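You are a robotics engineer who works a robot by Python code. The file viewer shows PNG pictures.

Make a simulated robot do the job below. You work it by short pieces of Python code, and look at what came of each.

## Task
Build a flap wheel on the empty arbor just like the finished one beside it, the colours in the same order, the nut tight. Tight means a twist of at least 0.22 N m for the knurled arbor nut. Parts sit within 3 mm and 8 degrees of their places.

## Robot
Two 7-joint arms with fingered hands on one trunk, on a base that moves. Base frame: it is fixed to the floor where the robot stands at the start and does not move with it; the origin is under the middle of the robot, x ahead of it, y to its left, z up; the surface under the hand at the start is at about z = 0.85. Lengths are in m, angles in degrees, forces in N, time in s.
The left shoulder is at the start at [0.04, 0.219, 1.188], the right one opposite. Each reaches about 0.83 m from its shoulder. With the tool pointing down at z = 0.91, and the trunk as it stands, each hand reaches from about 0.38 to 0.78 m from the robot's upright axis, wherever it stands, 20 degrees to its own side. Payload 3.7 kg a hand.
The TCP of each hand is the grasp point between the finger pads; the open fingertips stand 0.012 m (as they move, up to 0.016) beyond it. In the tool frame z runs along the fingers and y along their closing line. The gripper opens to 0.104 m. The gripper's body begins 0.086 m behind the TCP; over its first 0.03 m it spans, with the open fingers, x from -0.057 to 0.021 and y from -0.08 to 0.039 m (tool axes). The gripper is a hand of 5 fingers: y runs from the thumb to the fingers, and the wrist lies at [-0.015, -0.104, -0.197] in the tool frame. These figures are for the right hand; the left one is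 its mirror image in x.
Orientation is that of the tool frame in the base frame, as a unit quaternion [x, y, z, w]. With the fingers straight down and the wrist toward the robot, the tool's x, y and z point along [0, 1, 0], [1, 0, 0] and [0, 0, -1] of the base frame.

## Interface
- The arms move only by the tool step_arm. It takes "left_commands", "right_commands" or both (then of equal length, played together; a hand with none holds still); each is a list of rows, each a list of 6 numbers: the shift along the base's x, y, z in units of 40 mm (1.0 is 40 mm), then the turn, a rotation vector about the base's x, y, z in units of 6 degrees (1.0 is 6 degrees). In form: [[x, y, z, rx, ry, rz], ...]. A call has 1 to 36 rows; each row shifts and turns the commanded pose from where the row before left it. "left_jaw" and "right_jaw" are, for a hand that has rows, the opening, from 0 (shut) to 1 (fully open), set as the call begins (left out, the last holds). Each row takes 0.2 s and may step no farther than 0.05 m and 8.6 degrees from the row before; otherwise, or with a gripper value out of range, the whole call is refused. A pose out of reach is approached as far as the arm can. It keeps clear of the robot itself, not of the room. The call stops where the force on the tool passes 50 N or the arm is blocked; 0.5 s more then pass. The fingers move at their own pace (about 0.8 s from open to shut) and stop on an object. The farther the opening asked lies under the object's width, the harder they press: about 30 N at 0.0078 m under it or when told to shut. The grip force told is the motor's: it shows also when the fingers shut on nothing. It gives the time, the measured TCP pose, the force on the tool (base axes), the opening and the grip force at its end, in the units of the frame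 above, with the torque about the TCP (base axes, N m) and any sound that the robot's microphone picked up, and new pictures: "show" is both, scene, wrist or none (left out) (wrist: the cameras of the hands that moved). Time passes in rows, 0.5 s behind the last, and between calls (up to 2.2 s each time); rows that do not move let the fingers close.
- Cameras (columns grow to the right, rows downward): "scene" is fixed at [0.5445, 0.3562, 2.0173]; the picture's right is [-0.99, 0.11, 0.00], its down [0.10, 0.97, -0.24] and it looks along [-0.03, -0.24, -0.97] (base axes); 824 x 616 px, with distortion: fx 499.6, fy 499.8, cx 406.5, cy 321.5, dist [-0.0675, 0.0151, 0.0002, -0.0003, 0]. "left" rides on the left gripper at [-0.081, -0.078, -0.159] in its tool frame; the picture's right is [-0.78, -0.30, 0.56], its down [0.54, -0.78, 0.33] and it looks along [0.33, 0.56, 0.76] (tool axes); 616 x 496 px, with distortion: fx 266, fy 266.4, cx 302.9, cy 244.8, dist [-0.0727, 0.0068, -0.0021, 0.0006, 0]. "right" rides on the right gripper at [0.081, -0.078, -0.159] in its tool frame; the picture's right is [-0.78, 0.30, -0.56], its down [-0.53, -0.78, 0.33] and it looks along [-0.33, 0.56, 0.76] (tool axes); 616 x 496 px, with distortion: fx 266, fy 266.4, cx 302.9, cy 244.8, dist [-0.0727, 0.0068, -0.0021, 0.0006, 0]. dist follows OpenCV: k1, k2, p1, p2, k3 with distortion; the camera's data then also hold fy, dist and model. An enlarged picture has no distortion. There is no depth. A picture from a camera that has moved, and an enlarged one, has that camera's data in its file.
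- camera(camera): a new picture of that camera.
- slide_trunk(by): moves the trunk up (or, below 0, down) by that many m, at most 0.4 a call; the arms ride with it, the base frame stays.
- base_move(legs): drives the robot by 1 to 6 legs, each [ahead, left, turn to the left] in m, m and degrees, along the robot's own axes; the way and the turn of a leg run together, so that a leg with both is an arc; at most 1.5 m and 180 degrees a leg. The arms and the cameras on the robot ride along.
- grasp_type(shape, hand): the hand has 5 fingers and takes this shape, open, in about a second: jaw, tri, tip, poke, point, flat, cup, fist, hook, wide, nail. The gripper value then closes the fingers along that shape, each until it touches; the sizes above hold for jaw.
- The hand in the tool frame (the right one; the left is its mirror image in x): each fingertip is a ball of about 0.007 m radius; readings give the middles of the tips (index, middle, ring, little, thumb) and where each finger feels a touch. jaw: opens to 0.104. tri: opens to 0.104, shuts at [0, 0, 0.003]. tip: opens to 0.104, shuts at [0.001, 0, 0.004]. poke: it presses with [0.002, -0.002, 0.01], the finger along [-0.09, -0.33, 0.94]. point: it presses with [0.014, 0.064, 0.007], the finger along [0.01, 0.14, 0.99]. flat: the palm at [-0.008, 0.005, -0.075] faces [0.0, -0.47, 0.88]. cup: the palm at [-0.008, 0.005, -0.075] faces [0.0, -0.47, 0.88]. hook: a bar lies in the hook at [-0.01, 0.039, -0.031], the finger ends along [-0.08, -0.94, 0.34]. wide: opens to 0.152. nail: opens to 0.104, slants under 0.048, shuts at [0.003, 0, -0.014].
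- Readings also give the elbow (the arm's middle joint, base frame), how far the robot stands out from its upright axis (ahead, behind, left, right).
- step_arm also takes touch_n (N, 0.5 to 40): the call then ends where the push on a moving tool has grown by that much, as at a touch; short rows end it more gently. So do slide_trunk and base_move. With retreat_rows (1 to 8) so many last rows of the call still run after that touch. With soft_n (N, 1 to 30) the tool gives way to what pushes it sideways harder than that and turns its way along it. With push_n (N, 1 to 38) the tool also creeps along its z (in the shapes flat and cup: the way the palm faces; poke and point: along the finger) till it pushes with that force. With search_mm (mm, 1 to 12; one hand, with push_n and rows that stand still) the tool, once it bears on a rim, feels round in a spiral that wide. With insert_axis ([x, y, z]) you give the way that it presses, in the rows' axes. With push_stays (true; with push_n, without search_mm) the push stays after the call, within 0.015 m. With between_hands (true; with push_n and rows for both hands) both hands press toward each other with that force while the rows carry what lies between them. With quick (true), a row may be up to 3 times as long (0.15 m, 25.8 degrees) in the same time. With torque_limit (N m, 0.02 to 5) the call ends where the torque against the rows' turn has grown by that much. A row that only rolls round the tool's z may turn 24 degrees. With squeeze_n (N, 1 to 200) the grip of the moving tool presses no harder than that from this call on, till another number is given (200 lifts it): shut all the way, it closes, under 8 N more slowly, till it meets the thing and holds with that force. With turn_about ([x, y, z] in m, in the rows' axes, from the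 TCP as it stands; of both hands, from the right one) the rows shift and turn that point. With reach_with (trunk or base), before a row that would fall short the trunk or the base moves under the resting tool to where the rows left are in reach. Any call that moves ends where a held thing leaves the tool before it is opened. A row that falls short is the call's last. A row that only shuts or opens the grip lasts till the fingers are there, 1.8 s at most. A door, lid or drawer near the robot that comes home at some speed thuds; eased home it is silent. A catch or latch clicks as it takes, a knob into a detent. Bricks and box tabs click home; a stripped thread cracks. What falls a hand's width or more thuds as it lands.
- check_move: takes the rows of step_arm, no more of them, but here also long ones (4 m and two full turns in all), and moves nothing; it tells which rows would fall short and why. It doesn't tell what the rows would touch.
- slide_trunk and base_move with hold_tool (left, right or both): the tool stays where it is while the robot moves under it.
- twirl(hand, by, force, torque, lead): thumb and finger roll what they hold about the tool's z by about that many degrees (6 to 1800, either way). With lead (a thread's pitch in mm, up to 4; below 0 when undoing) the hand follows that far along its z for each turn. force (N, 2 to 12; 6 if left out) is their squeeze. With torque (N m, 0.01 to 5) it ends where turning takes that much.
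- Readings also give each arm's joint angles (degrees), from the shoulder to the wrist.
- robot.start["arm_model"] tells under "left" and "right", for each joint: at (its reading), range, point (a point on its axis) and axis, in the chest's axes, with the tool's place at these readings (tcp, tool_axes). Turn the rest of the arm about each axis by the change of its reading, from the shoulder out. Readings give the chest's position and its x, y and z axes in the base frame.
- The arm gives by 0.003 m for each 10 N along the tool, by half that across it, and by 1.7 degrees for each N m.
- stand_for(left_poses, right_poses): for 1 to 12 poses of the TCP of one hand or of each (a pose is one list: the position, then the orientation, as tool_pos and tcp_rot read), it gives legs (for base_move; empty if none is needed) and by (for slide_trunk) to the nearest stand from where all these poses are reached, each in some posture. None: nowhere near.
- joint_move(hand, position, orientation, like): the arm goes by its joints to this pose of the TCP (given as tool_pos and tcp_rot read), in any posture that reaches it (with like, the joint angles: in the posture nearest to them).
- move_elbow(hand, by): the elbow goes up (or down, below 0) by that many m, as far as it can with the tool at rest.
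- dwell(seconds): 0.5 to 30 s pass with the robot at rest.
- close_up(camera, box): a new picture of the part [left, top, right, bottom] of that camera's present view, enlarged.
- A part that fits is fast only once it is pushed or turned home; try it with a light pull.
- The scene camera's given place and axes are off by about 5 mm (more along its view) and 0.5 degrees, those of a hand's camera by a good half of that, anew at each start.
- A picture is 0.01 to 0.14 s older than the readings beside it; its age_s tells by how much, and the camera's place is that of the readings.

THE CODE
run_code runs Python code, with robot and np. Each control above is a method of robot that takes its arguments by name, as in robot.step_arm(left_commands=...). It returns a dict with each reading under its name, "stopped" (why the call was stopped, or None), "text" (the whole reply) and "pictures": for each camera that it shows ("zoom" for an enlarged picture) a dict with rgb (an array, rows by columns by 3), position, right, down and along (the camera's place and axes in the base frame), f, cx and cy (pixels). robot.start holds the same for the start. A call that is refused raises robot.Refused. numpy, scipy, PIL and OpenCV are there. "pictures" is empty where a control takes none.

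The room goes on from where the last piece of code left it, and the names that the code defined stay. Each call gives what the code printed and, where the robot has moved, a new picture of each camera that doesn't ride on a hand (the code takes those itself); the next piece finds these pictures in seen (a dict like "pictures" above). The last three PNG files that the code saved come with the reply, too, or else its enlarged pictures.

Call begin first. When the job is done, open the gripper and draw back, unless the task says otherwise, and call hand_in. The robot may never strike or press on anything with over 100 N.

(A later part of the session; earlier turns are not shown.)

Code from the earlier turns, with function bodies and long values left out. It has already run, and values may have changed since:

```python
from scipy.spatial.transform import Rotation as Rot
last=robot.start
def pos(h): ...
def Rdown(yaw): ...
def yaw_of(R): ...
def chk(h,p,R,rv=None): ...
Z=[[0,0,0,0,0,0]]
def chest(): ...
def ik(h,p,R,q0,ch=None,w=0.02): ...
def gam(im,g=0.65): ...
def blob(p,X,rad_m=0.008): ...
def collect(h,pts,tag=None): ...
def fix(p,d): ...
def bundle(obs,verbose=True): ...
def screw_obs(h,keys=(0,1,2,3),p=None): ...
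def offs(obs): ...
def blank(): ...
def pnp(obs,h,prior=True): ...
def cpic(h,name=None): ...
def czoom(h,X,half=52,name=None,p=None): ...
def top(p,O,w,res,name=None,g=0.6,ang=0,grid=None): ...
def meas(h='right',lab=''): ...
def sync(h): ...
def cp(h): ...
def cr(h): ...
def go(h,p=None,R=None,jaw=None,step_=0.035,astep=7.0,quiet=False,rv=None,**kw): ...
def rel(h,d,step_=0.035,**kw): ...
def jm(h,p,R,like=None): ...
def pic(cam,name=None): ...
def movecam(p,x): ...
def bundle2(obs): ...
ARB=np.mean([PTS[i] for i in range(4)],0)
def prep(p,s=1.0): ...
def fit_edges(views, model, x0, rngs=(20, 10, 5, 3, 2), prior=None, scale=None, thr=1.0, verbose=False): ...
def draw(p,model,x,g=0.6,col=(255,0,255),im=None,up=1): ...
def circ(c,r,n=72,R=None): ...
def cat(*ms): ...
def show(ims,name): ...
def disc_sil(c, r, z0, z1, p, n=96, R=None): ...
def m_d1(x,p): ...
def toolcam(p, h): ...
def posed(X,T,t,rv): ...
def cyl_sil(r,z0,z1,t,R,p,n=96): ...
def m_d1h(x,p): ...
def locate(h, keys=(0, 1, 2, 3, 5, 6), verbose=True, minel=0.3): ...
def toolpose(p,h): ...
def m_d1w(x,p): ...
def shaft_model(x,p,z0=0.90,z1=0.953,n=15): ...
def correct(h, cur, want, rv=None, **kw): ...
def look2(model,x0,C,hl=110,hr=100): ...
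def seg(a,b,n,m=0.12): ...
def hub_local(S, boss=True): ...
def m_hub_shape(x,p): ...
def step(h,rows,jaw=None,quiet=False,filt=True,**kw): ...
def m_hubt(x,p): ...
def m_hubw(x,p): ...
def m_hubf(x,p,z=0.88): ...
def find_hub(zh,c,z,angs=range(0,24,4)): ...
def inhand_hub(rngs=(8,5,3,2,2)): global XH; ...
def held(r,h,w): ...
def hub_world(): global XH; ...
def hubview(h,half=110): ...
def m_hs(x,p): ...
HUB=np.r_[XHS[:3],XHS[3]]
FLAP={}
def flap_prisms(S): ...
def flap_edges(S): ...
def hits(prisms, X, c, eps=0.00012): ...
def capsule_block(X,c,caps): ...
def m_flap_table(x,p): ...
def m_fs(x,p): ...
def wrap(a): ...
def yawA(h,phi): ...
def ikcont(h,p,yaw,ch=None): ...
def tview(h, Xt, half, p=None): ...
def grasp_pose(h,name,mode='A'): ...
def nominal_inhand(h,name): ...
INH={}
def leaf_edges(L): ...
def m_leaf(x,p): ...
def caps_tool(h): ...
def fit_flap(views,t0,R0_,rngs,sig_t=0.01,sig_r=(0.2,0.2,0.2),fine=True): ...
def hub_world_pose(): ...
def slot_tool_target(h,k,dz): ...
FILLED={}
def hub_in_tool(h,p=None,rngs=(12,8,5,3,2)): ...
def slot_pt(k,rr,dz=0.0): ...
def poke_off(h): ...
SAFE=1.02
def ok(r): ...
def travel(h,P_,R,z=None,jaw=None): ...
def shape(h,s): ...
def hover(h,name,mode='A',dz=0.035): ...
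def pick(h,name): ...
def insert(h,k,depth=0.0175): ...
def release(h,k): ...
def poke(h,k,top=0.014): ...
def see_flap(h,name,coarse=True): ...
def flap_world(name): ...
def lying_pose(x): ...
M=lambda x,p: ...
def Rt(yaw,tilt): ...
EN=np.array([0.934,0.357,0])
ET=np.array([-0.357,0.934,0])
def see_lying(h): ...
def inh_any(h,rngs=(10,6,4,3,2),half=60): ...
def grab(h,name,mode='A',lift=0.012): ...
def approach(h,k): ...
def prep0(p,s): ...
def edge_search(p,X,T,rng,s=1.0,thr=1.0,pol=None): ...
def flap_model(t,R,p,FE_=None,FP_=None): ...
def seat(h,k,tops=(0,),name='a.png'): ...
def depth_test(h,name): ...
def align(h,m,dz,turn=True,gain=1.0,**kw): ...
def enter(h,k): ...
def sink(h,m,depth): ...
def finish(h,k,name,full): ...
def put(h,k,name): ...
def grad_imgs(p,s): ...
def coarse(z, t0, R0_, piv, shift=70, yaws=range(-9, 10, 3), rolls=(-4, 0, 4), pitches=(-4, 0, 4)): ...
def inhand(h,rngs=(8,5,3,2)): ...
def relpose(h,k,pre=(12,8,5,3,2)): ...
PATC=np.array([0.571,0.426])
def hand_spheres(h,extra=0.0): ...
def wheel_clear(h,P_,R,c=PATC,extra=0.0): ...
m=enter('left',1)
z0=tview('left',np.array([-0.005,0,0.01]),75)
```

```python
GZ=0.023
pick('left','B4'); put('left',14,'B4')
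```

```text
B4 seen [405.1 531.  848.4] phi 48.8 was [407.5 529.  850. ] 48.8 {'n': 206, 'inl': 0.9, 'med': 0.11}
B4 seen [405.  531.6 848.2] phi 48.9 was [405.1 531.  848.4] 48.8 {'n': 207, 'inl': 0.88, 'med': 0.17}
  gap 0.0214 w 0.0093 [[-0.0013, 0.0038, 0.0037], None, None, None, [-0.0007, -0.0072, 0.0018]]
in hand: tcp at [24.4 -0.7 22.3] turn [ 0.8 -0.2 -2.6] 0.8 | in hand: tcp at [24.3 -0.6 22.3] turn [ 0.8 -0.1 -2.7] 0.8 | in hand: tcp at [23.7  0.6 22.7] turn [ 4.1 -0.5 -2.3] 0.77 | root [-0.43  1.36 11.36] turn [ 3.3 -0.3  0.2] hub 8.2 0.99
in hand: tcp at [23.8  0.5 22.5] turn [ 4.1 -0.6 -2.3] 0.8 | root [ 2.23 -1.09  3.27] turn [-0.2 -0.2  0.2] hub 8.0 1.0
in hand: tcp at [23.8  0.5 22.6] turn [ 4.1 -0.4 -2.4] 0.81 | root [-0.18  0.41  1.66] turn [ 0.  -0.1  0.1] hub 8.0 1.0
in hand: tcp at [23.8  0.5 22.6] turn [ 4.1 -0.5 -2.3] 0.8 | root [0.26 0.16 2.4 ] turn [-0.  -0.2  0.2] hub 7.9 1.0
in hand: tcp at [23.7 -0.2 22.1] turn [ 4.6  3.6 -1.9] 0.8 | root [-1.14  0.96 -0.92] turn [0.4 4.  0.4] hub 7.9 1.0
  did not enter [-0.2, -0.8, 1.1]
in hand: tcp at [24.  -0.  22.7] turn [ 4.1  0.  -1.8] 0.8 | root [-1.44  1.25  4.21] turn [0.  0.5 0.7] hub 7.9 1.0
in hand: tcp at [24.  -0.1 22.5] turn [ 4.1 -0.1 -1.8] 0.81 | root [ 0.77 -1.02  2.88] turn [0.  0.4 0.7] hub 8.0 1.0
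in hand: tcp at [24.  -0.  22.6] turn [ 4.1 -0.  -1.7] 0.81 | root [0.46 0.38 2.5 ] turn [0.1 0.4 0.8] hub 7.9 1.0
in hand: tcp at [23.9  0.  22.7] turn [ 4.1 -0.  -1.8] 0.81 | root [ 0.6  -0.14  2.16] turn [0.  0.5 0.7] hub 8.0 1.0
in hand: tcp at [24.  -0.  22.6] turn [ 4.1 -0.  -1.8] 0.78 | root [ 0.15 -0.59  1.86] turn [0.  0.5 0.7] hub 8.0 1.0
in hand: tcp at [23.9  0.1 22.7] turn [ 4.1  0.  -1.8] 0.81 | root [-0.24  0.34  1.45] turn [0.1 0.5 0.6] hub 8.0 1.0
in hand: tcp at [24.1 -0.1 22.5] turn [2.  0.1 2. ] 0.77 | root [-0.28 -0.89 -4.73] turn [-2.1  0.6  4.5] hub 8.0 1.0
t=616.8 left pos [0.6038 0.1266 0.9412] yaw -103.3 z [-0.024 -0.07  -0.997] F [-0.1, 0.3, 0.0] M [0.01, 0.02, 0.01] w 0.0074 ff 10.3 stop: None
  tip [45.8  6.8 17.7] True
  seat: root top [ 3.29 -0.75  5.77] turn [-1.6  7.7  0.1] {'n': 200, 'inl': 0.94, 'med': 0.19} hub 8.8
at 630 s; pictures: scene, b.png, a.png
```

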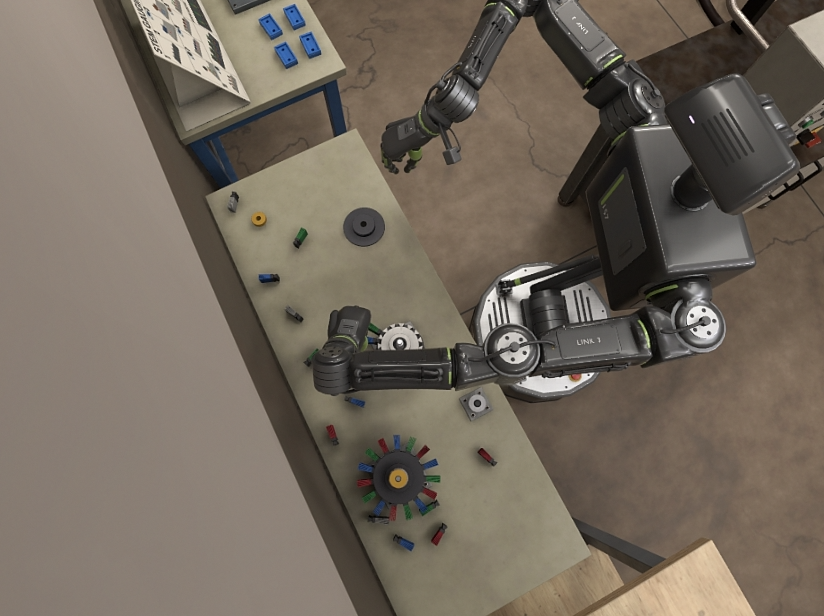

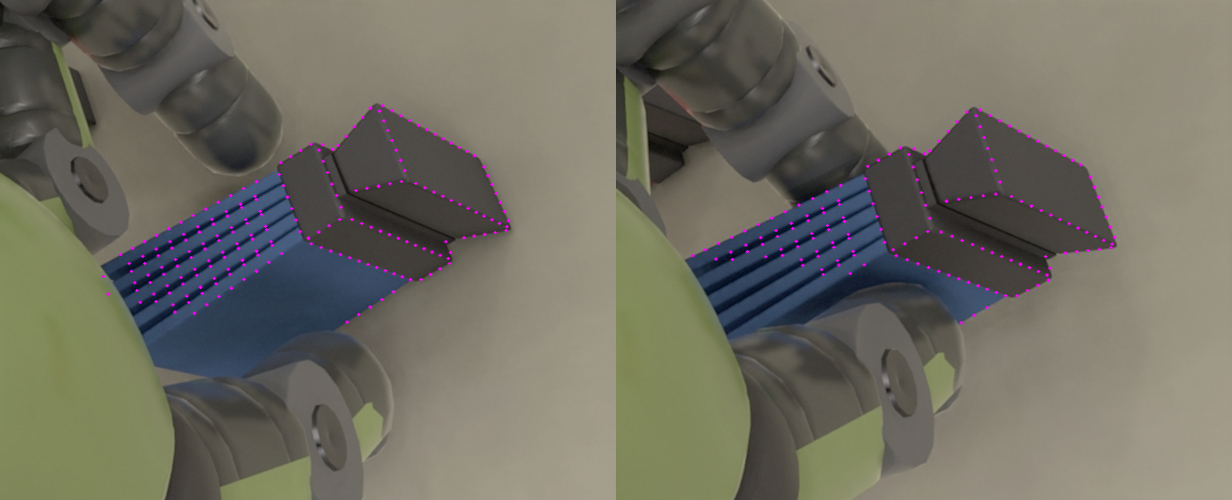

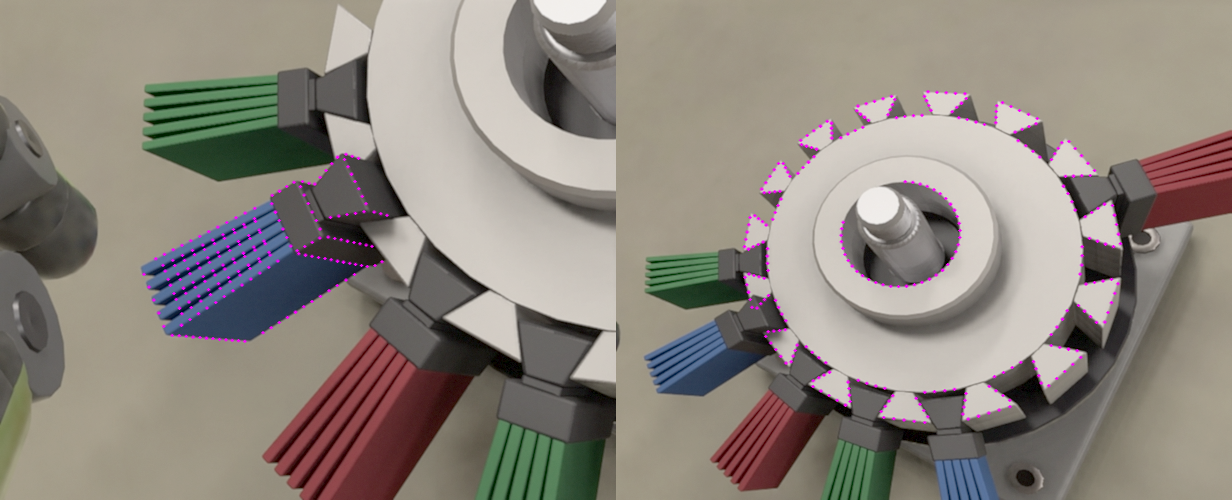

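```python
def poke(h,k,top=0.014):
    shape(h,'poke'); R=Rdown(yaw_of(cr(h))); off=np.array([0.0015 if h=='right' else -0.0015,0.001,0.011])
    P_=slot_pt(k,0.0475,top+0.008)-R.apply(off)
    ok(go(h,[P_[0],P_[1],cp(h)[2]],R,quiet=True)); ok(go(h,P_,R,step_=0.008,quiet=True))
    t,Rh,info,im=hub_in_tool(h); assert info['inl']>0.5
    ft=np.array(last[h+'_fingertips'][0]); off=ft+[0,0,0.007]
    Rk=Rh*Rot.from_euler('z',24*k,degrees=True); e=Rk.inv().apply(off-t)-[0.0468,0,0]; Rw=cr(h)*Rk
    rel(h,Rw.apply([-e[0],-e[1],0]),quiet=True,filt=False)
    r=rel(h,[0,0,-e[2]-0.004],step_=0.002,touch_n=4.5,filt=False,quiet=True)
    t,Rh,info,im=hub_in_tool(h); Rk=Rh*Rot.from_euler('z',24*k,degrees=True); print('  tip',ft,(Rk.inv().apply(np.array(last[h+'_fingertips'][0])-t)*1000).round(1),bool(r['stopped']))
    ok(rel(h,[0,0,0.045],step_=0.012,quiet=True)); go(h,cp(h)+Rw.apply([0.03,0,0]),quiet=True)
    return seat(h,k,(0,0.004,0.008))
def finish(h,k,name,full):
    release(h,k); FILLED[k]=name
    if full:
        a=HUB[3]+np.radians(24*k); go(h,cp(h)+[0.02*np.cos(a),0.02*np.sin(a),0],quiet=True); e=seat(h,k,(0,0.004))
    else: e=poke(h,k)
    for i in range(2):
        if e[2]>0.0006: e=poke(h,k,e[2])
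    return e
e=poke('left',14,0.006)
```

```text
tip [-0.0031  0.0009  0.0021] [47.9  0.6  8.8] True
  seat: root top [ 1.5  -0.46 -1.03] turn [0.3 5.3 0.1] {'n': 191, 'inl': 0.95, 'med': 0.17} hub 8.9
at 638 s; pictures: scene, a.png
```

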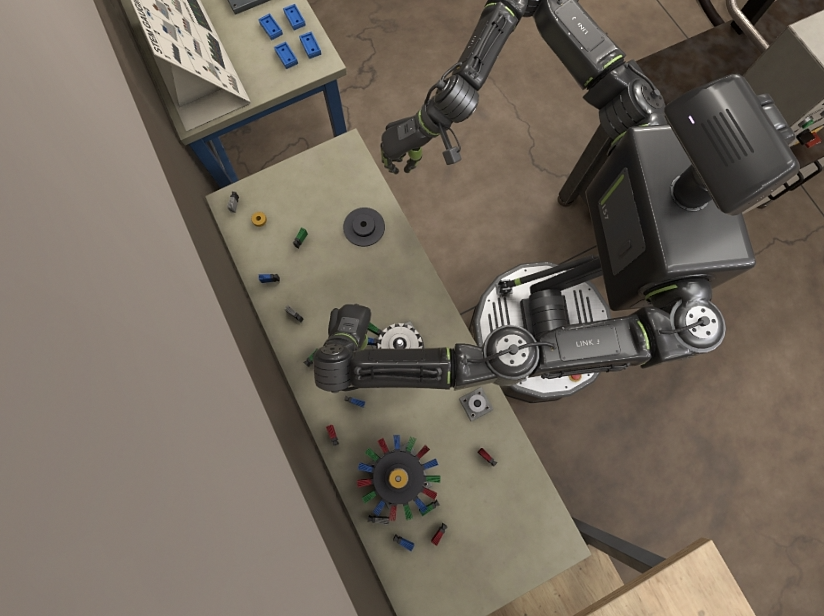

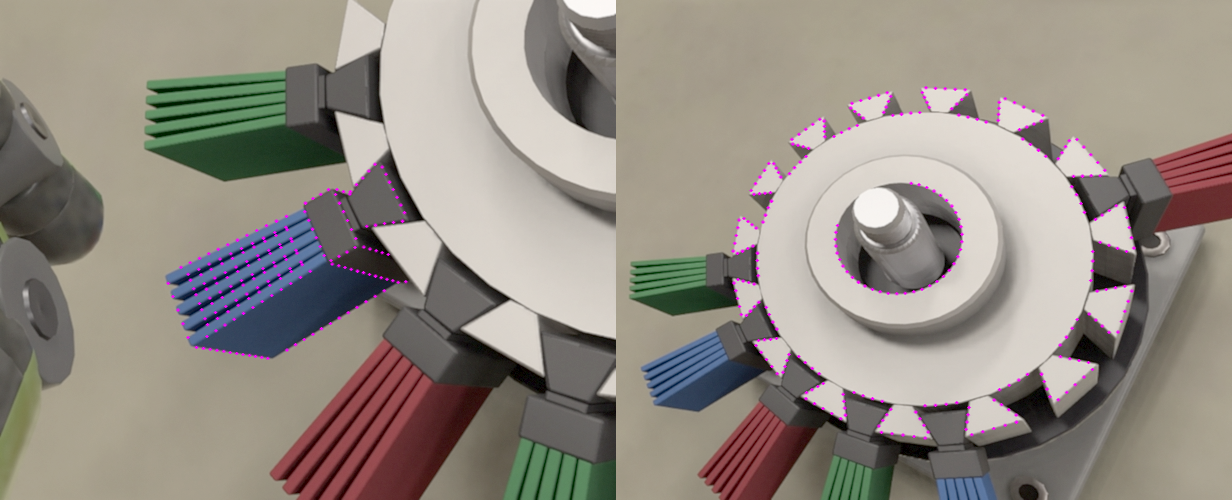

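```python
pick('left','R5'); put('left',3,'R5')
```

```text
R5 seen [481.8 540.6 849.1] phi 50.8 was [483.  539.1 850. ] 51.9 {'n': 218, 'inl': 0.91, 'med': 0.15}
R5 seen [479.9 539.4 849.2] phi 50.9 was [481.8 540.6 849.1] 50.8 {'n': 211, 'inl': 0.87, 'med': 0.22}
  gap 0.02 w 0.0082 [[0.0003, 0.0062, 0.0039], None, None, None, [-0.0002, -0.0051, 0.003]]
in hand: tcp at [23.3  0.9 23.3] turn [ 1.4 -0.2 -2.4] 0.8 | in hand: tcp at [23.3  0.9 23.2] turn [ 1.4 -0.3 -2.4] 0.81 | in hand: tcp at [23.5  1.  23.2] turn [ 1.8 -0.4 -1.1] 0.81 | root [-0.15  0.51 10.56] turn [ 0.4 -0.2  1.1] hub 9.0 0.99
in hand: tcp at [23.5  1.  23.2] turn [ 1.8 -0.3 -1.1] 0.78 | root [-0.01  0.87  2.97] turn [0.  0.4 0.1] hub 8.8 0.99
in hand: tcp at [23.5  1.  23.2] turn [ 1.8 -0.3 -1. ] 0.79 | root [ 0.2  -0.2   2.83] turn [0.  0.3 0.2] hub 8.8 0.99
in hand: tcp at [23.4  1.1 23.3] turn [0.9 0.7 0. ] 0.79 | root [ 0.19 -0.39 -5.19] turn [-0.9  1.3  1.3] hub 8.8 0.99
t=668.4 left pos [0.55   0.2099 0.9417] yaw -7.9 z [ 0.032 -0.015 -0.999] F [-0.4, -0.2, 0.4] M [0.01, -0.02, -0.01] w 0.0084 ff 9.8 stop: None
  tip [-0.0033  0.0007  0.0034] [47.5 -0.2  7.7] True
  seat: root top [ 1.23 -0.14 -0.41] turn [0.5 5.4 0.5] {'n': 194, 'inl': 0.96, 'med': 0.17} hub 9.2
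at 682 s; pictures: scene, b.png, a.png
```

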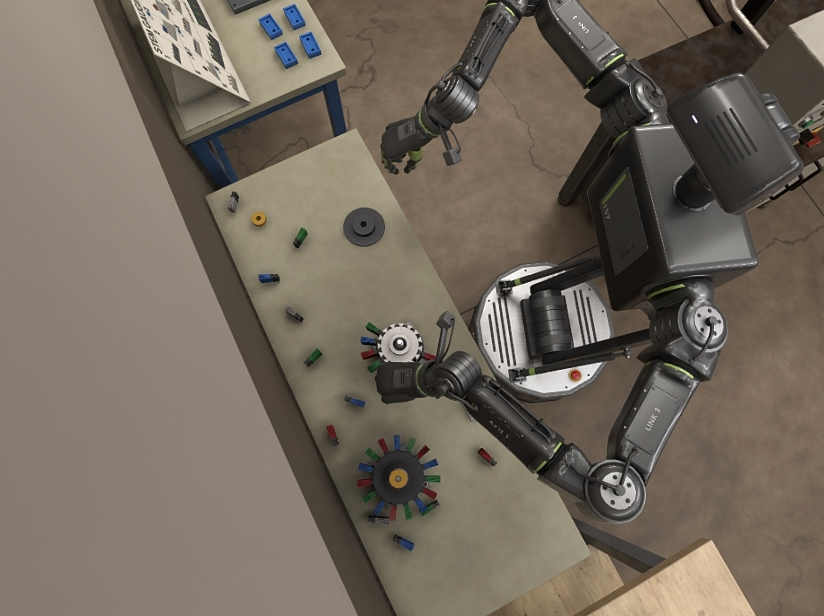

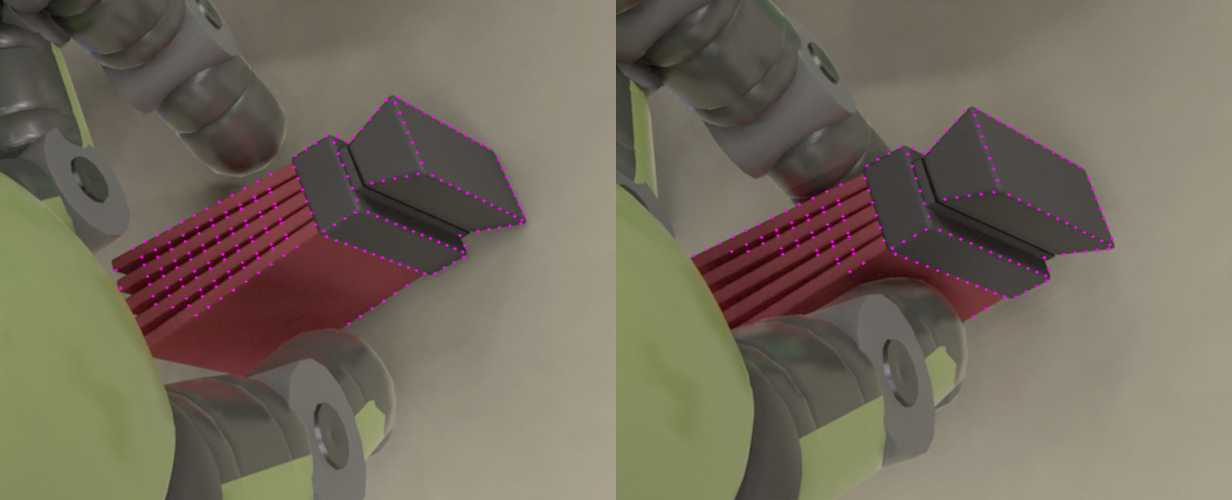

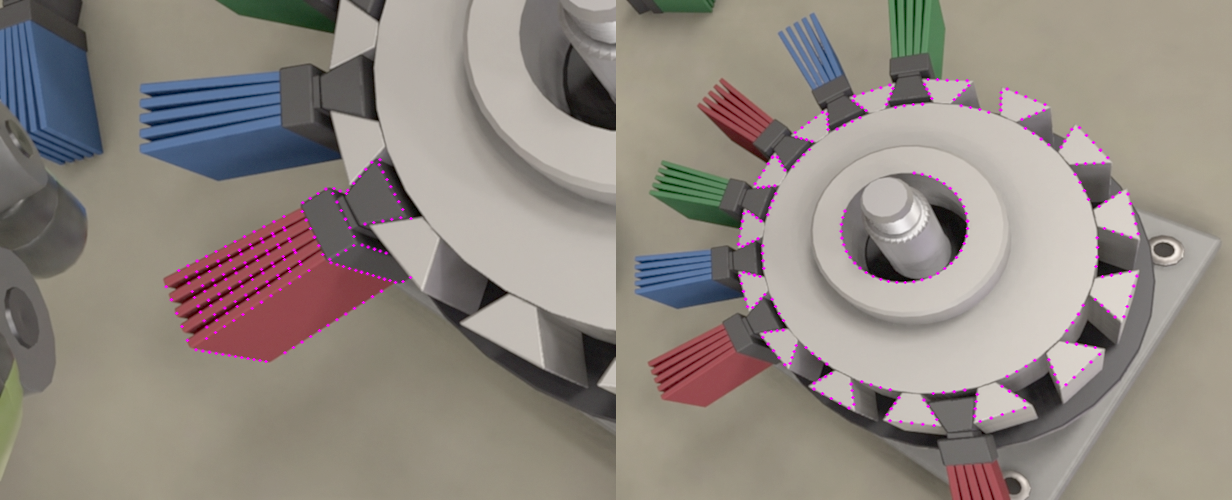

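```python
P_,R=grasp_pose('left','B3'); c=min(wheel_clear('left',P_+[0,0,dz],R,ARB[:2],0.003) for dz in (0,0.02,0.04)); print(c); assert c>0.008
pick('left','B3'); put('left',5,'B3')
```

```text
0.02235852411064369
B3 seen [674.3 243.  849. ] phi 155.6 was [674.1 244.6 850. ] 159.8 {'n': 221, 'inl': 0.84, 'med': 0.18}
B3 seen [674.8 244.  847.4] phi 156.1 was [674.3 243.  849. ] 155.6 {'n': 213, 'inl': 0.85, 'med': 0.24}
  gap 0.0191 w 0.0051 [[0.0003, 0.0068, 0.0043], None, None, None, [0.0005, -0.0046, 0.0025]]
in hand: tcp at [23.8  1.3 22.2] turn [ 2.4  0.  -1.4] 0.78 | in hand: tcp at [23.8  1.3 22.1] turn [ 2.4 -0.  -1.4] 0.78 | in hand: tcp at [23.5  1.8 22.9] turn [ 2.5  0.5 -2.1] 0.81 | root [ 2.02  0.76 11.24] turn [ 0.3  0.7 -0.5] hub 9.0 1.0
in hand: tcp at [23.8  1.5 22.7] turn [ 2.4  0.9 -1.7] 0.79 | root [-1.07  0.84  3.12] turn [ 0.2  1.  -0.1] hub 9.0 0.99
in hand: tcp at [24.5  0.9 22.4] turn [ 2.2  1.6 -2.5] 0.82 | root [-1.09  0.51  2.11] turn [-0.   1.8 -0.9] hub 9.0 0.98
in hand: tcp at [24.1  1.3 23.1] turn [ 2.3  1.9 -2.7] 0.84 | root [ 0.03 -0.27  1.94] turn [-0.2  0.2 -0.6] hub 9.4 0.97
in hand: tcp at [23.8  1.5 23.2] turn [ 2.3  2.3 -2.4] 0.81 | root [-0.51 -0.38 -4.2 ] turn [-0.3  0.7 -0.3] hub 9.4 0.97
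t=709.7 left pos [0.4971 0.1961 0.9404] yaw 41.1 z [ 0.015  0.052 -0.999] F [-0.1, 0.5, -0.1] M [0.01, -0.01, 0.0] w 0.0074 ff 9.7 stop: None
  tip [-0.0027  0.0006  0.0035] [44.6  4.1  8. ] True
  seat: root top [ 1.39 -0.16 -0.46] turn [-0.5  5.8  0.1] {'n': 192, 'inl': 0.92, 'med': 0.13} hub 10.0
at 724 s; pictures: scene, b.png, a.png
```

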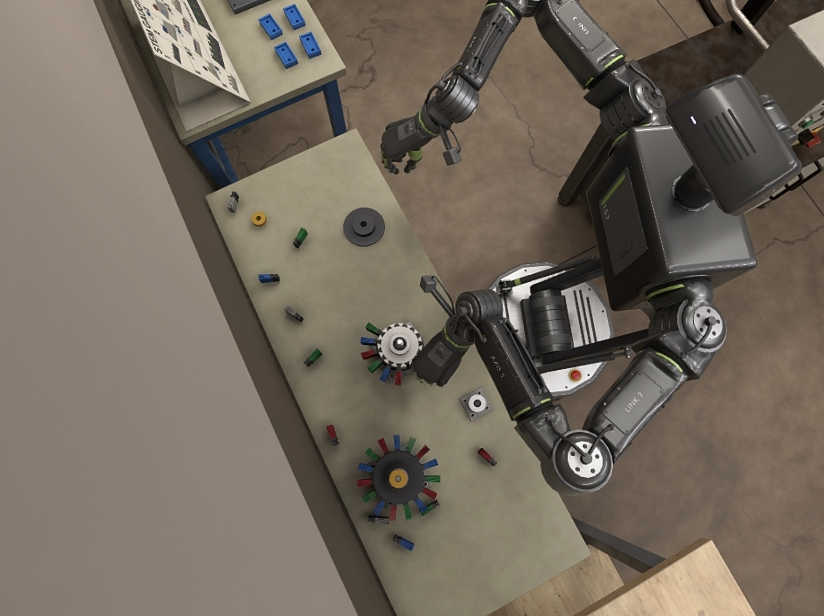

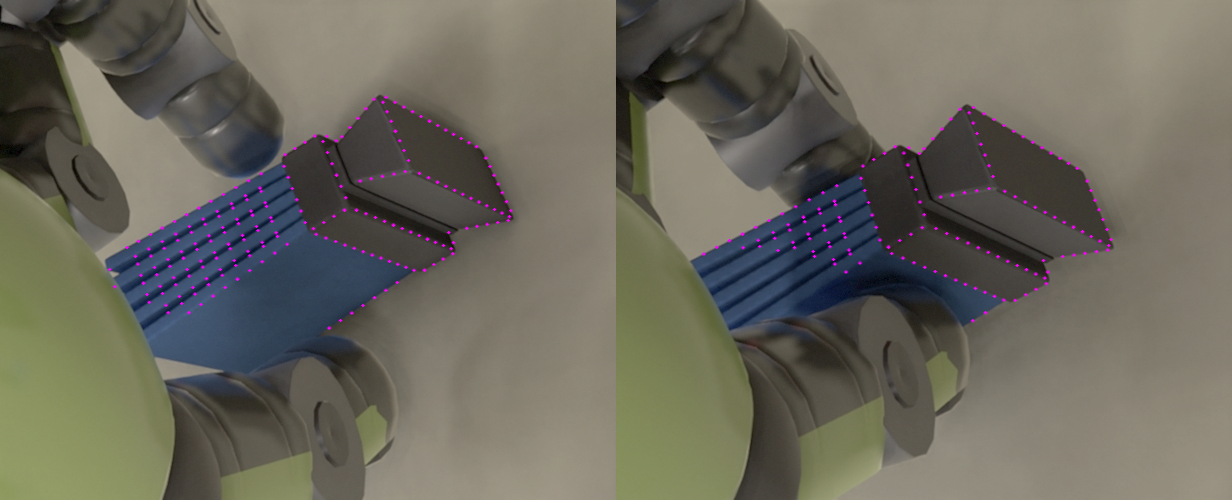

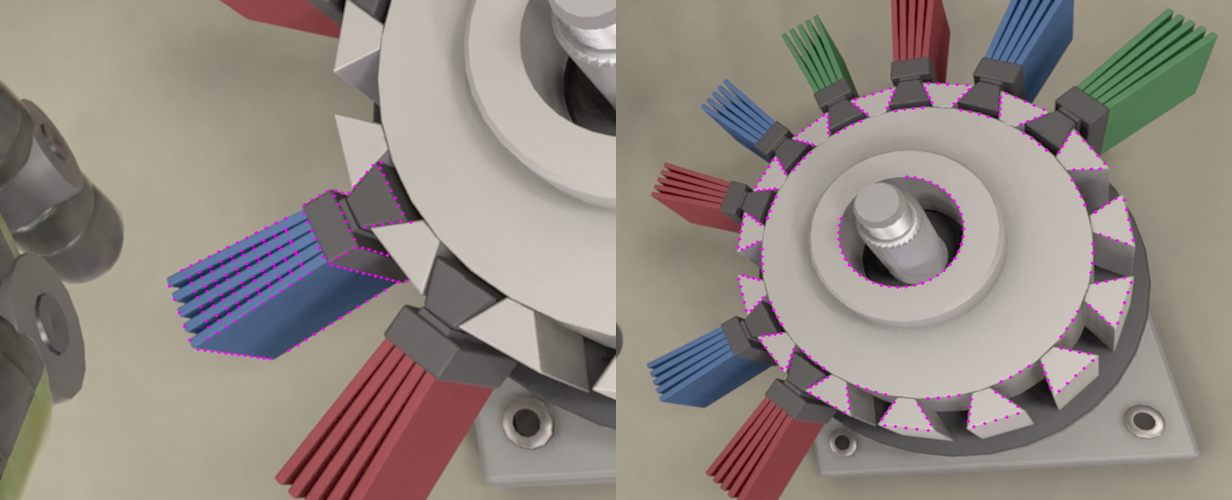

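```python
def stand(s,hd,n=0.04,z=1.187): 
    b=EN*n+ET*s; return (np.array([b[0],b[1],z]),Rot.from_euler('z',hd,degrees=True).as_matrix()),hd
def reach(h,p,yaw,st):
    ch,hd=st; q=np.array([70,40,-75,100,50,-65,40.]); y0=hd+(-20 if h=='left' else 20); y1=hd+wrap(yaw-hd)
    for y in np.linspace(y0,y1,2+int(abs(y1-y0)/45)): q,e,m=ik(h,p,Rdown(y),q,ch)
    return round(m) if e<0.1 else -1
jobs={}
for k in ('G1','B1','G3','R2'):
    P_,R=grasp_pose('right',k); jobs[k]=(P_,yaw_of(R))
for k in (7,8,9,10,11,12):
    jobs['s%d'%k]=(slot_pt(k,0.066,0.02),yawA('right',np.degrees(HUB[3])+24*k))
jobs['nut']=(np.array([0.866,-0.233,0.87]),10)
import time; t0=time.time()
for s,hd in [(-0.25,21),(-0.12,21),(0,21),(0.12,21),(0.25,21),(-0.25,50),(-0.12,50),(0,50),(0.12,50),(0.25,50),(0.12,0),(0.25,0)]:
    st=stand(s,hd); print(s,hd,' '.join('%s:%d'%(k,reach('right',p,y,st)) for k,(p,y) in jobs.items()))
print(time.time()-t0)
```

```text
-0.25 21 G1:26 B1:-1 G3:-1 R2:-1 s7:-1 s8:-1 s9:-1 s10:1 s11:12 s12:20 nut:53
-0.12 21 G1:31 B1:-1 G3:-1 R2:-1 s7:-1 s8:3 s9:13 s10:21 s11:28 s12:38 nut:40
0 21 G1:39 B1:-1 G3:-1 R2:-1 s7:0 s8:7 s9:20 s10:22 s11:29 s12:36 nut:-1
0.12 21 G1:50 B1:-1 G3:-1 R2:-1 s7:0 s8:10 s9:18 s10:21 s11:27 s12:35 nut:-1
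0.25 21 G1:-1 B1:-1 G3:-1 R2:23 s7:6 s8:13 s9:16 s10:27 s11:33 s12:44 nut:-1
-0.25 50 G1:20 B1:50 G3:-1 R2:-1 s7:-1 s8:0 s9:10 s10:19 s11:22 s12:29 nut:56
-0.12 50 G1:31 B1:39 G3:20 R2:23 s7:-1 s8:0 s9:3 s10:17 s11:18 s12:19 nut:58
0 50 G1:49 B1:-1 G3:22 R2:46 s7:-1 s8:-1 s9:4 s10:9 s11:7 s12:12 nut:47
0.12 50 G1:46 B1:-1 G3:26 R2:50 s7:-1 s8:-1 s9:8 s10:3 s11:6 s12:15 nut:-1
0.25 50 G1:37 B1:-1 G3:32 R2:58 s7:0 s8:14 s9:8 s10:10 s11:17 s12:25 nut:-1
0.12 0 G1:-1 B1:-1 G3:-1 R2:-1 s7:8 s8:16 s9:22 s10:29 s11:39 s12:49 nut:-1
0.25 0 G1:-1 B1:-1 G3:-1 R2:-1 s7:13 s8:19 s9:24 s10:33 s11:46 s12:53 nut:-1
98.30122327804565
at 724 s; pictures: none, as the robot has not moved
```

```python
t,Rf=flap_world('G5'); mid=t+Rf.apply([0.0225,0,0.017]); ph=np.degrees(FLAP['G5'][3]); print(mid,ph)
for tilt in (-20,-25,-30,-35,-40):
    R=Rt(ph,tilt); P_=mid-R.apply([0,0,0.0035]); s=hand_spheres('left',0.017); X=R.apply(s[:,:3])+P_
    print(tilt,'wheel',round(1000*wheel_clear('left',P_,R,extra=0.017)),'table',round(1000*(X[:,2]-s[:,3]-0.849).min()),ik('left',P_,R,last['left_joint angles'])[1:])
shape('left','tip')
R=Rt(ph,-32); P_=mid-R.apply([0,0,0.0035]); OUT=np.array([np.cos(np.radians(ph+90)),np.sin(np.radians(ph+90)),0])
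travel('left',P_+OUT*0.06,Rdown(ph),jaw=0.58)
print(chk('left',P_+OUT*0.05+[0,0,0.06],R))
ok(go('left',P_+OUT*0.05+[0,0,0.07],R,step_=0.02))
pic('left','a.png'); info,im=see_flap('left','G5'); show([im],'b.png')
```

```text
[0.513  0.5005 0.867 ] 21.924557200954624
-20 wheel 4 table 9 (np.float64(0.0018610570753460585), np.float64(63.608503921030035))
-25 wheel 6 table 9 (np.float64(0.0007973649583591526), np.float64(66.15743919017225))
-30 wheel 9 table 9 (np.float64(0.0051625964343843846), np.float64(61.65502258991816))
-35 wheel 12 table 9 (np.float64(0.004617934872946727), np.float64(12.801670635413586))
-40 wheel 14 table 9 (np.float64(0.0027930742367809447), np.float64(21.776181597855498))
every row is in reach
left fingertips at the last pose, as now bent (base frame): [[0.531, 0.562, 0.924], [0.48, 0.579, 0.962], [0.47, 0.594, 0.96], [0.464, 0.606, 0.96], [0.461, 0.534, 0.924]]
t=731.5 left pos [0.4938 0.5485 0.9405] yaw 22.3 z [ 0.204 -0.496 -0.844] F [0.0, -0.1, 0.2] M [0.0, 0.0, 0.0] w 0.0607 ff 0.0 stop: None
G5 seen [488.5 491.  848.8] phi 24.3 was [492.1 492.1 850. ] 21.9 {'n': 239, 'inl': 0.92, 'med': 0.15}
at 732 s; pictures: scene, a.png, b.png
```

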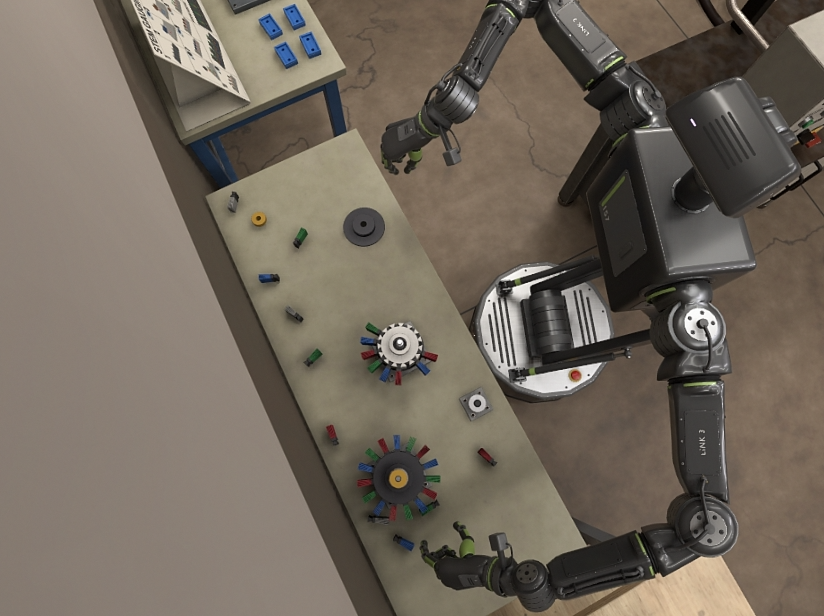

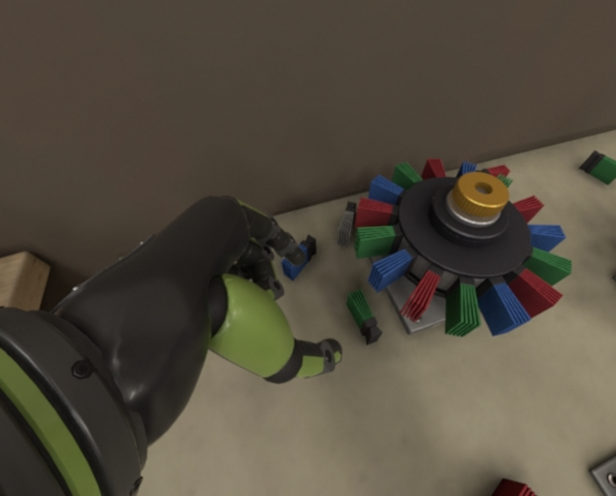

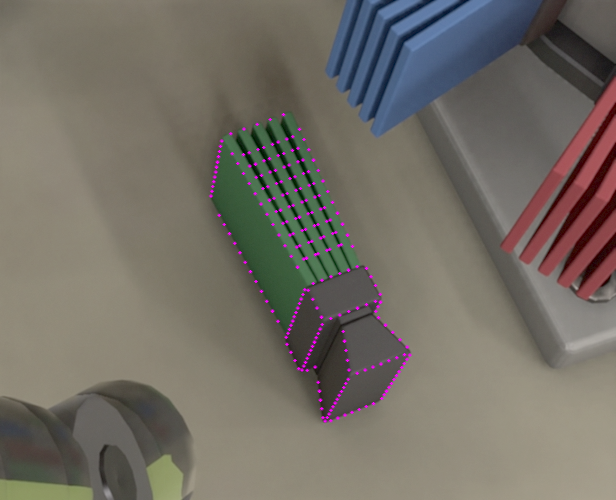

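```python
zp_=czoom('left',[*PATC,0.945],110)
Mp=lambda x,p: cat(circ([x[0],x[1],x[2]],0.054,90))
xp,info=fit_edges([zp_],Mp,[*PATC,0.941],rngs=(16,10,6,3),prior=lambda x:np.array([(x[2]-0.941)/0.0005])); print(xp,info); PATC=xp[:2]
t,Rf=flap_world('G5'); mid=t+Rf.apply([0.0225,0,0.017]); ph=np.degrees(FLAP['G5'][3])
R=Rt(ph,-32); P_=mid-R.apply([0,0,0.0035])+R.apply([0,0.0007,0]); zt=R.apply([0,0,1])
cl=[round(1000*wheel_clear('left',P_-zt*d,R,PATC,extra=0.017)) for d in (0,0.01,0.02,0.03,0.05,0.07)]; print(cl); assert min(cl)>6
ok(go('left',P_-zt*0.06,R,step_=0.015,quiet=True,touch_n=4))
ok(go('left',P_-zt*0.03,R,step_=0.006,quiet=True,touch_n=3))
info,im=see_flap('left','G5',False); print(last['left_fingertips'],last['left_elbow'])
t,Rf=flap_world('G5'); mid=t+Rf.apply([0.0225,0,0.017]); P_=mid-R.apply([0,0,0.0035])+R.apply([0,0.0007,0])
r=ok(go('left',P_,R,step_=0.004,touch_n=3,filt=False))
info,im2=see_flap('left','G5',False); show([im,im2],'b.png'); pic('left','a.png')
t,Rf=flap_world('G5'); print('flap middle in tool',cr('left').inv().apply(t+Rf.apply([0.0225,0,0.017])-cp('left'))*1000)
```

```text
[0.5704 0.4228 0.9368] {'n': 90, 'inl': 0.83, 'med': 0.32}
[15, 16, 17, 18, 27, 37]
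G5 seen [488.3 490.4 849.4] phi 24.4 was [488.5 491.  848.8] 24.3 {'n': 238, 'inl': 0.87, 'med': 0.14}
[[0.0, 0.0375, 0.0038], [0.0092, -0.0034, -0.0473], [0.025, -0.0069, -0.055], [0.0367, -0.0078, -0.0618], [0.0007, -0.038, 0.0021]] [0.0986, 0.5307, 1.1752]
t=736.6 left pos [0.509  0.5012 0.8683] yaw 24.3 z [ 0.217 -0.485 -0.847] F [0.4, 0.1, -0.5] M [0.01, 0.0, -0.01] w 0.0607 ff 0.1 stop: None
G5 seen [488.9 491.6 850.4] phi 24.3 was [488.3 490.4 849.4] 24.4 {'n': 236, 'inl': 0.91, 'med': 0.19}
flap middle in tool [0.1848 0.3207 2.2321]
at 737 s; pictures: scene, b.png, a.png
```

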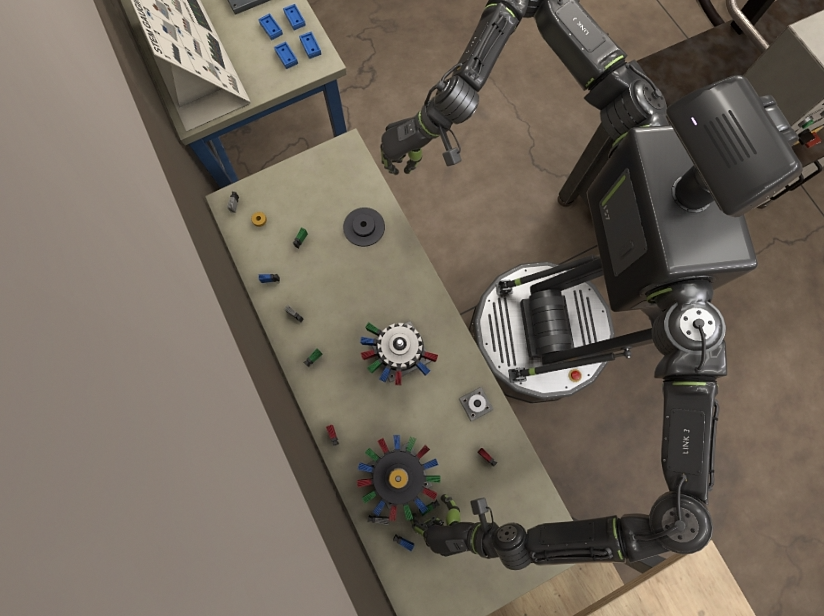

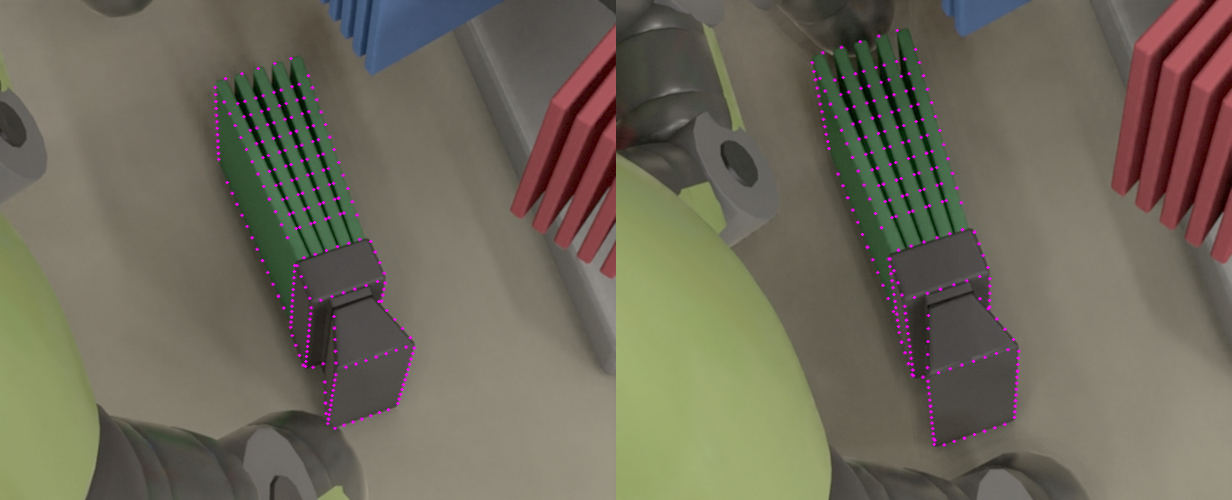

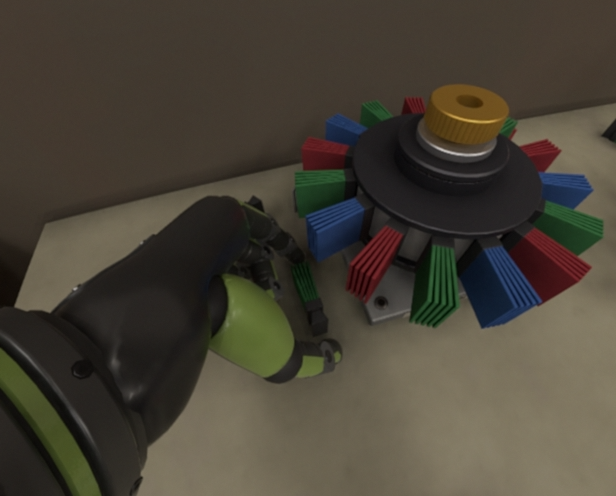

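```python
r=step('left',Z*10,jaw=0.0,squeeze_n=6); print(r['left_fingertips'],r.get('left_touch'))
INH['left']=nominal_inhand('left','G5'); assert 0.036<r['left_width']<0.05
ok(rel('left',[0,0,0.004],step_=0.002,quiet=True)); assert inh_any('left',(14,9,6,4,3,2))['inl']>0.5
ok(rel('left',[-0.02,0.02,0],step_=0.005,quiet=True,touch_n=3))
ok(rel('left',[-0.045,0.005,0],step_=0.006,quiet=True,touch_n=3)); assert inh_any('left')['inl']>0.5
t,Rf=INH['left']; print('upright?',(cr('left')*Rf).apply([0,0,1]))
r=rel('left',[0,0,-0.008],step_=0.001,touch_n=1.8,filt=False); inh_any('left')
t,Rf=INH['left']; tw=cp('left')+cr('left').apply(t); ex=(cr('left')*Rf).apply([1,0,0]); print(tw,(cr('left')*Rf).apply([0,0,1]))
```

```text
t=739.3 left pos [0.5089 0.5013 0.8685] yaw 24.3 z [ 0.217 -0.485 -0.847] F [0.4, 0.2, -0.2] M [0.01, 0.0, 0.01] w 0.0401 ff 6.4 stop: None
[[0.0003, 0.0259, 0.0039], [0.0077, -0.0031, -0.0588], [0.0254, -0.0032, -0.0656], [0.0366, -0.0058, -0.0703], [0.0001, -0.0299, 0.0037]] [[0.0004, 0.0211, 0.0038], None, None, None, [0.0004, -0.024, 0.0029]]
middle [ 1.18 -1.32  3.7 ] flap z in tool [-0.531 -0.017 -0.847] x [-0.012  1.    -0.012] {'n': 130, 'inl': 0.85, 'med': 0.37}
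middle [ 1.13 -1.41  3.59] flap z in tool [-0.53  -0.014 -0.848] x [-0.011  1.    -0.009] {'n': 130, 'inl': 0.85, 'med': 0.33}
upright? [-0.0115 -0.0043  0.9999]
t=746.0 left pos [0.4435 0.5257 0.8673] yaw 24.3 z [ 0.217 -0.485 -0.847] F [0.0, -0.5, 0.5] M [-0.02, -0.01, 0.02] w 0.0409 ff 6.3 stop: stopped in row 8 (left hand): the force on the tool changed by as much as was asked; the commanded pose now lies on the row's line, as far along as the tool got
middle [ 0.69 -1.4   3.23] flap z in tool [-0.534  0.002 -0.845] x [ 0.005  1.    -0.001] {'n': 129, 'inl': 0.87, 'med': 0.31}
[0.4221 0.5155 0.8493] [ 0.0044 -0.0022  1.    ]
at 746 s; pictures: scene, a.png
```

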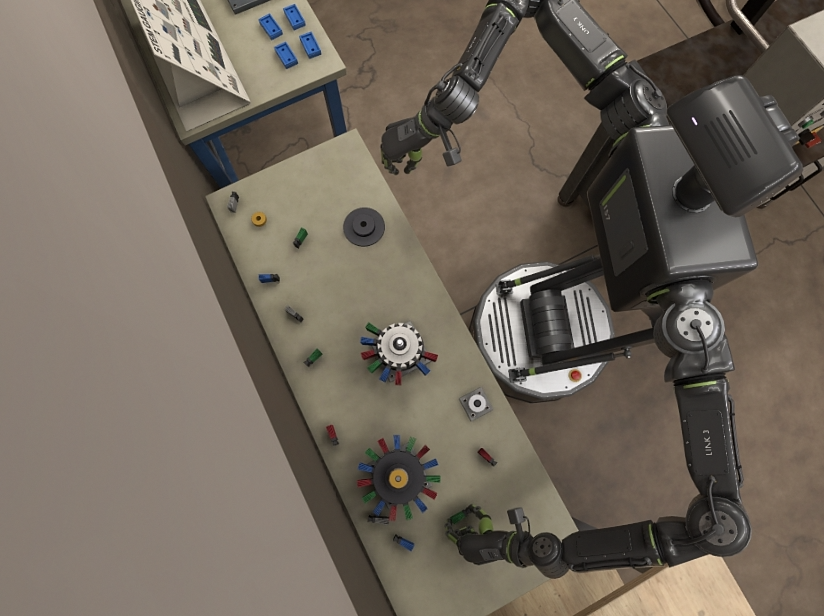

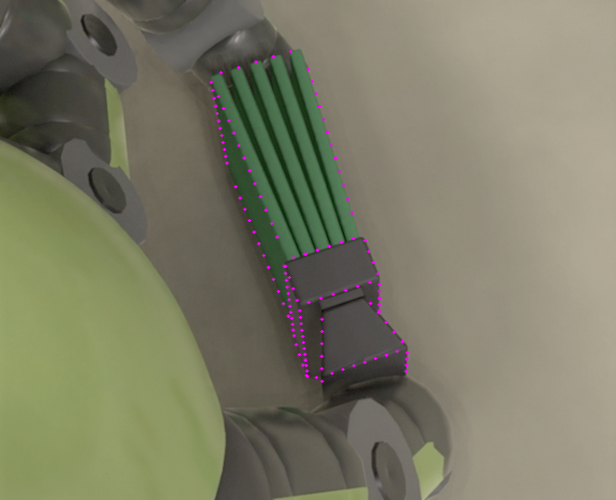

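```python
FLAP['G5']=np.r_[tw[:2],0.849,np.arctan2(ex[1],ex[0])]
r=step('left',Z*6,jaw=0.6,quiet=True); INH['left']=None
ok(rel('left',-cr('left').apply([0,0,0.05]),step_=0.008,quiet=True))
ok(go('left',[0.445,0.527,SAFE],Rdown(15),quiet=True))
P_,R=grasp_pose('left','G5'); print(min(wheel_clear('left',P_+[0,0,dz],R,PATC,0.003) for dz in (0,0.02,0.04)))
pick('left','G5'); put('left',4,'G5')
```

```text
0.019053890985550652
G5 seen [423.1 515.1 848.8] phi 24.7 was [422.1 515.5 849. ] 24.6 {'n': 223, 'inl': 0.89, 'med': 0.11}
G5 seen [424.4 512.3 847.5] phi 27.7 was [423.1 515.1 848.8] 24.7 {'n': 212, 'inl': 0.34, 'med': 0.49}
Traceback (most recent call last):
  File "code96", line 7, in <module>
    pick('left','G5'); put('left',4,'G5')
    ~~~~^^^^^^^^^^^^^
  File "code62", line 34, in pick
    def pick(h,name): hover(h,name); grab(h,name)
                                     ~~~~^^^^^^^^
  File "code74", line 7, in grab
    info,im0=see_flap(h,name,False); assert info['inl']>0.5
                                            ^^^^^^^^^^^^^^^
AssertionError
at 759 s; pictures: scene, b.png
```

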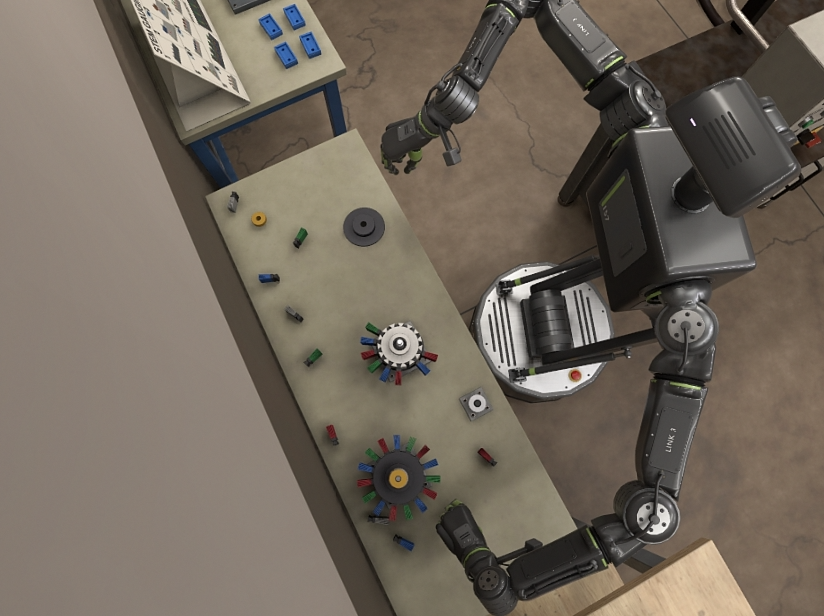

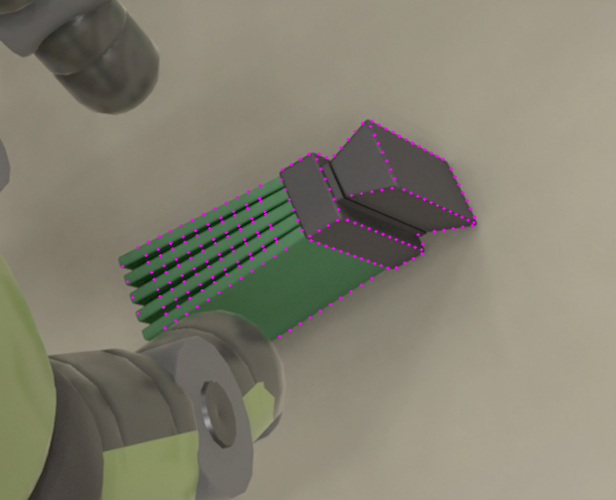

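```python
info,im=see_flap('left','G5',True); show([im],'a.png'); print(cp('left'),pos('left'),last['left_force'],last['left_fingertips'],last.get('left_touch'))
```

```text
G5 seen [423.9 512.9 848.1] phi 24.8 was [423.1 515.1 848.8] 24.7 {'n': 217, 'inl': 0.88, 'med': 0.16}
[0.4458 0.5256 0.8718] [0.4458 0.5281 0.8704] [-0.6, -0.1, -0.2] [[-0.0008, 0.019, 0.0033], [0.0089, -0.0038, -0.0482], [0.0251, -0.0073, -0.0568], [0.0362, -0.0077, -0.0615], [0.0003, -0.0201, 0.0028]] None
at 759 s; pictures: a.png
```

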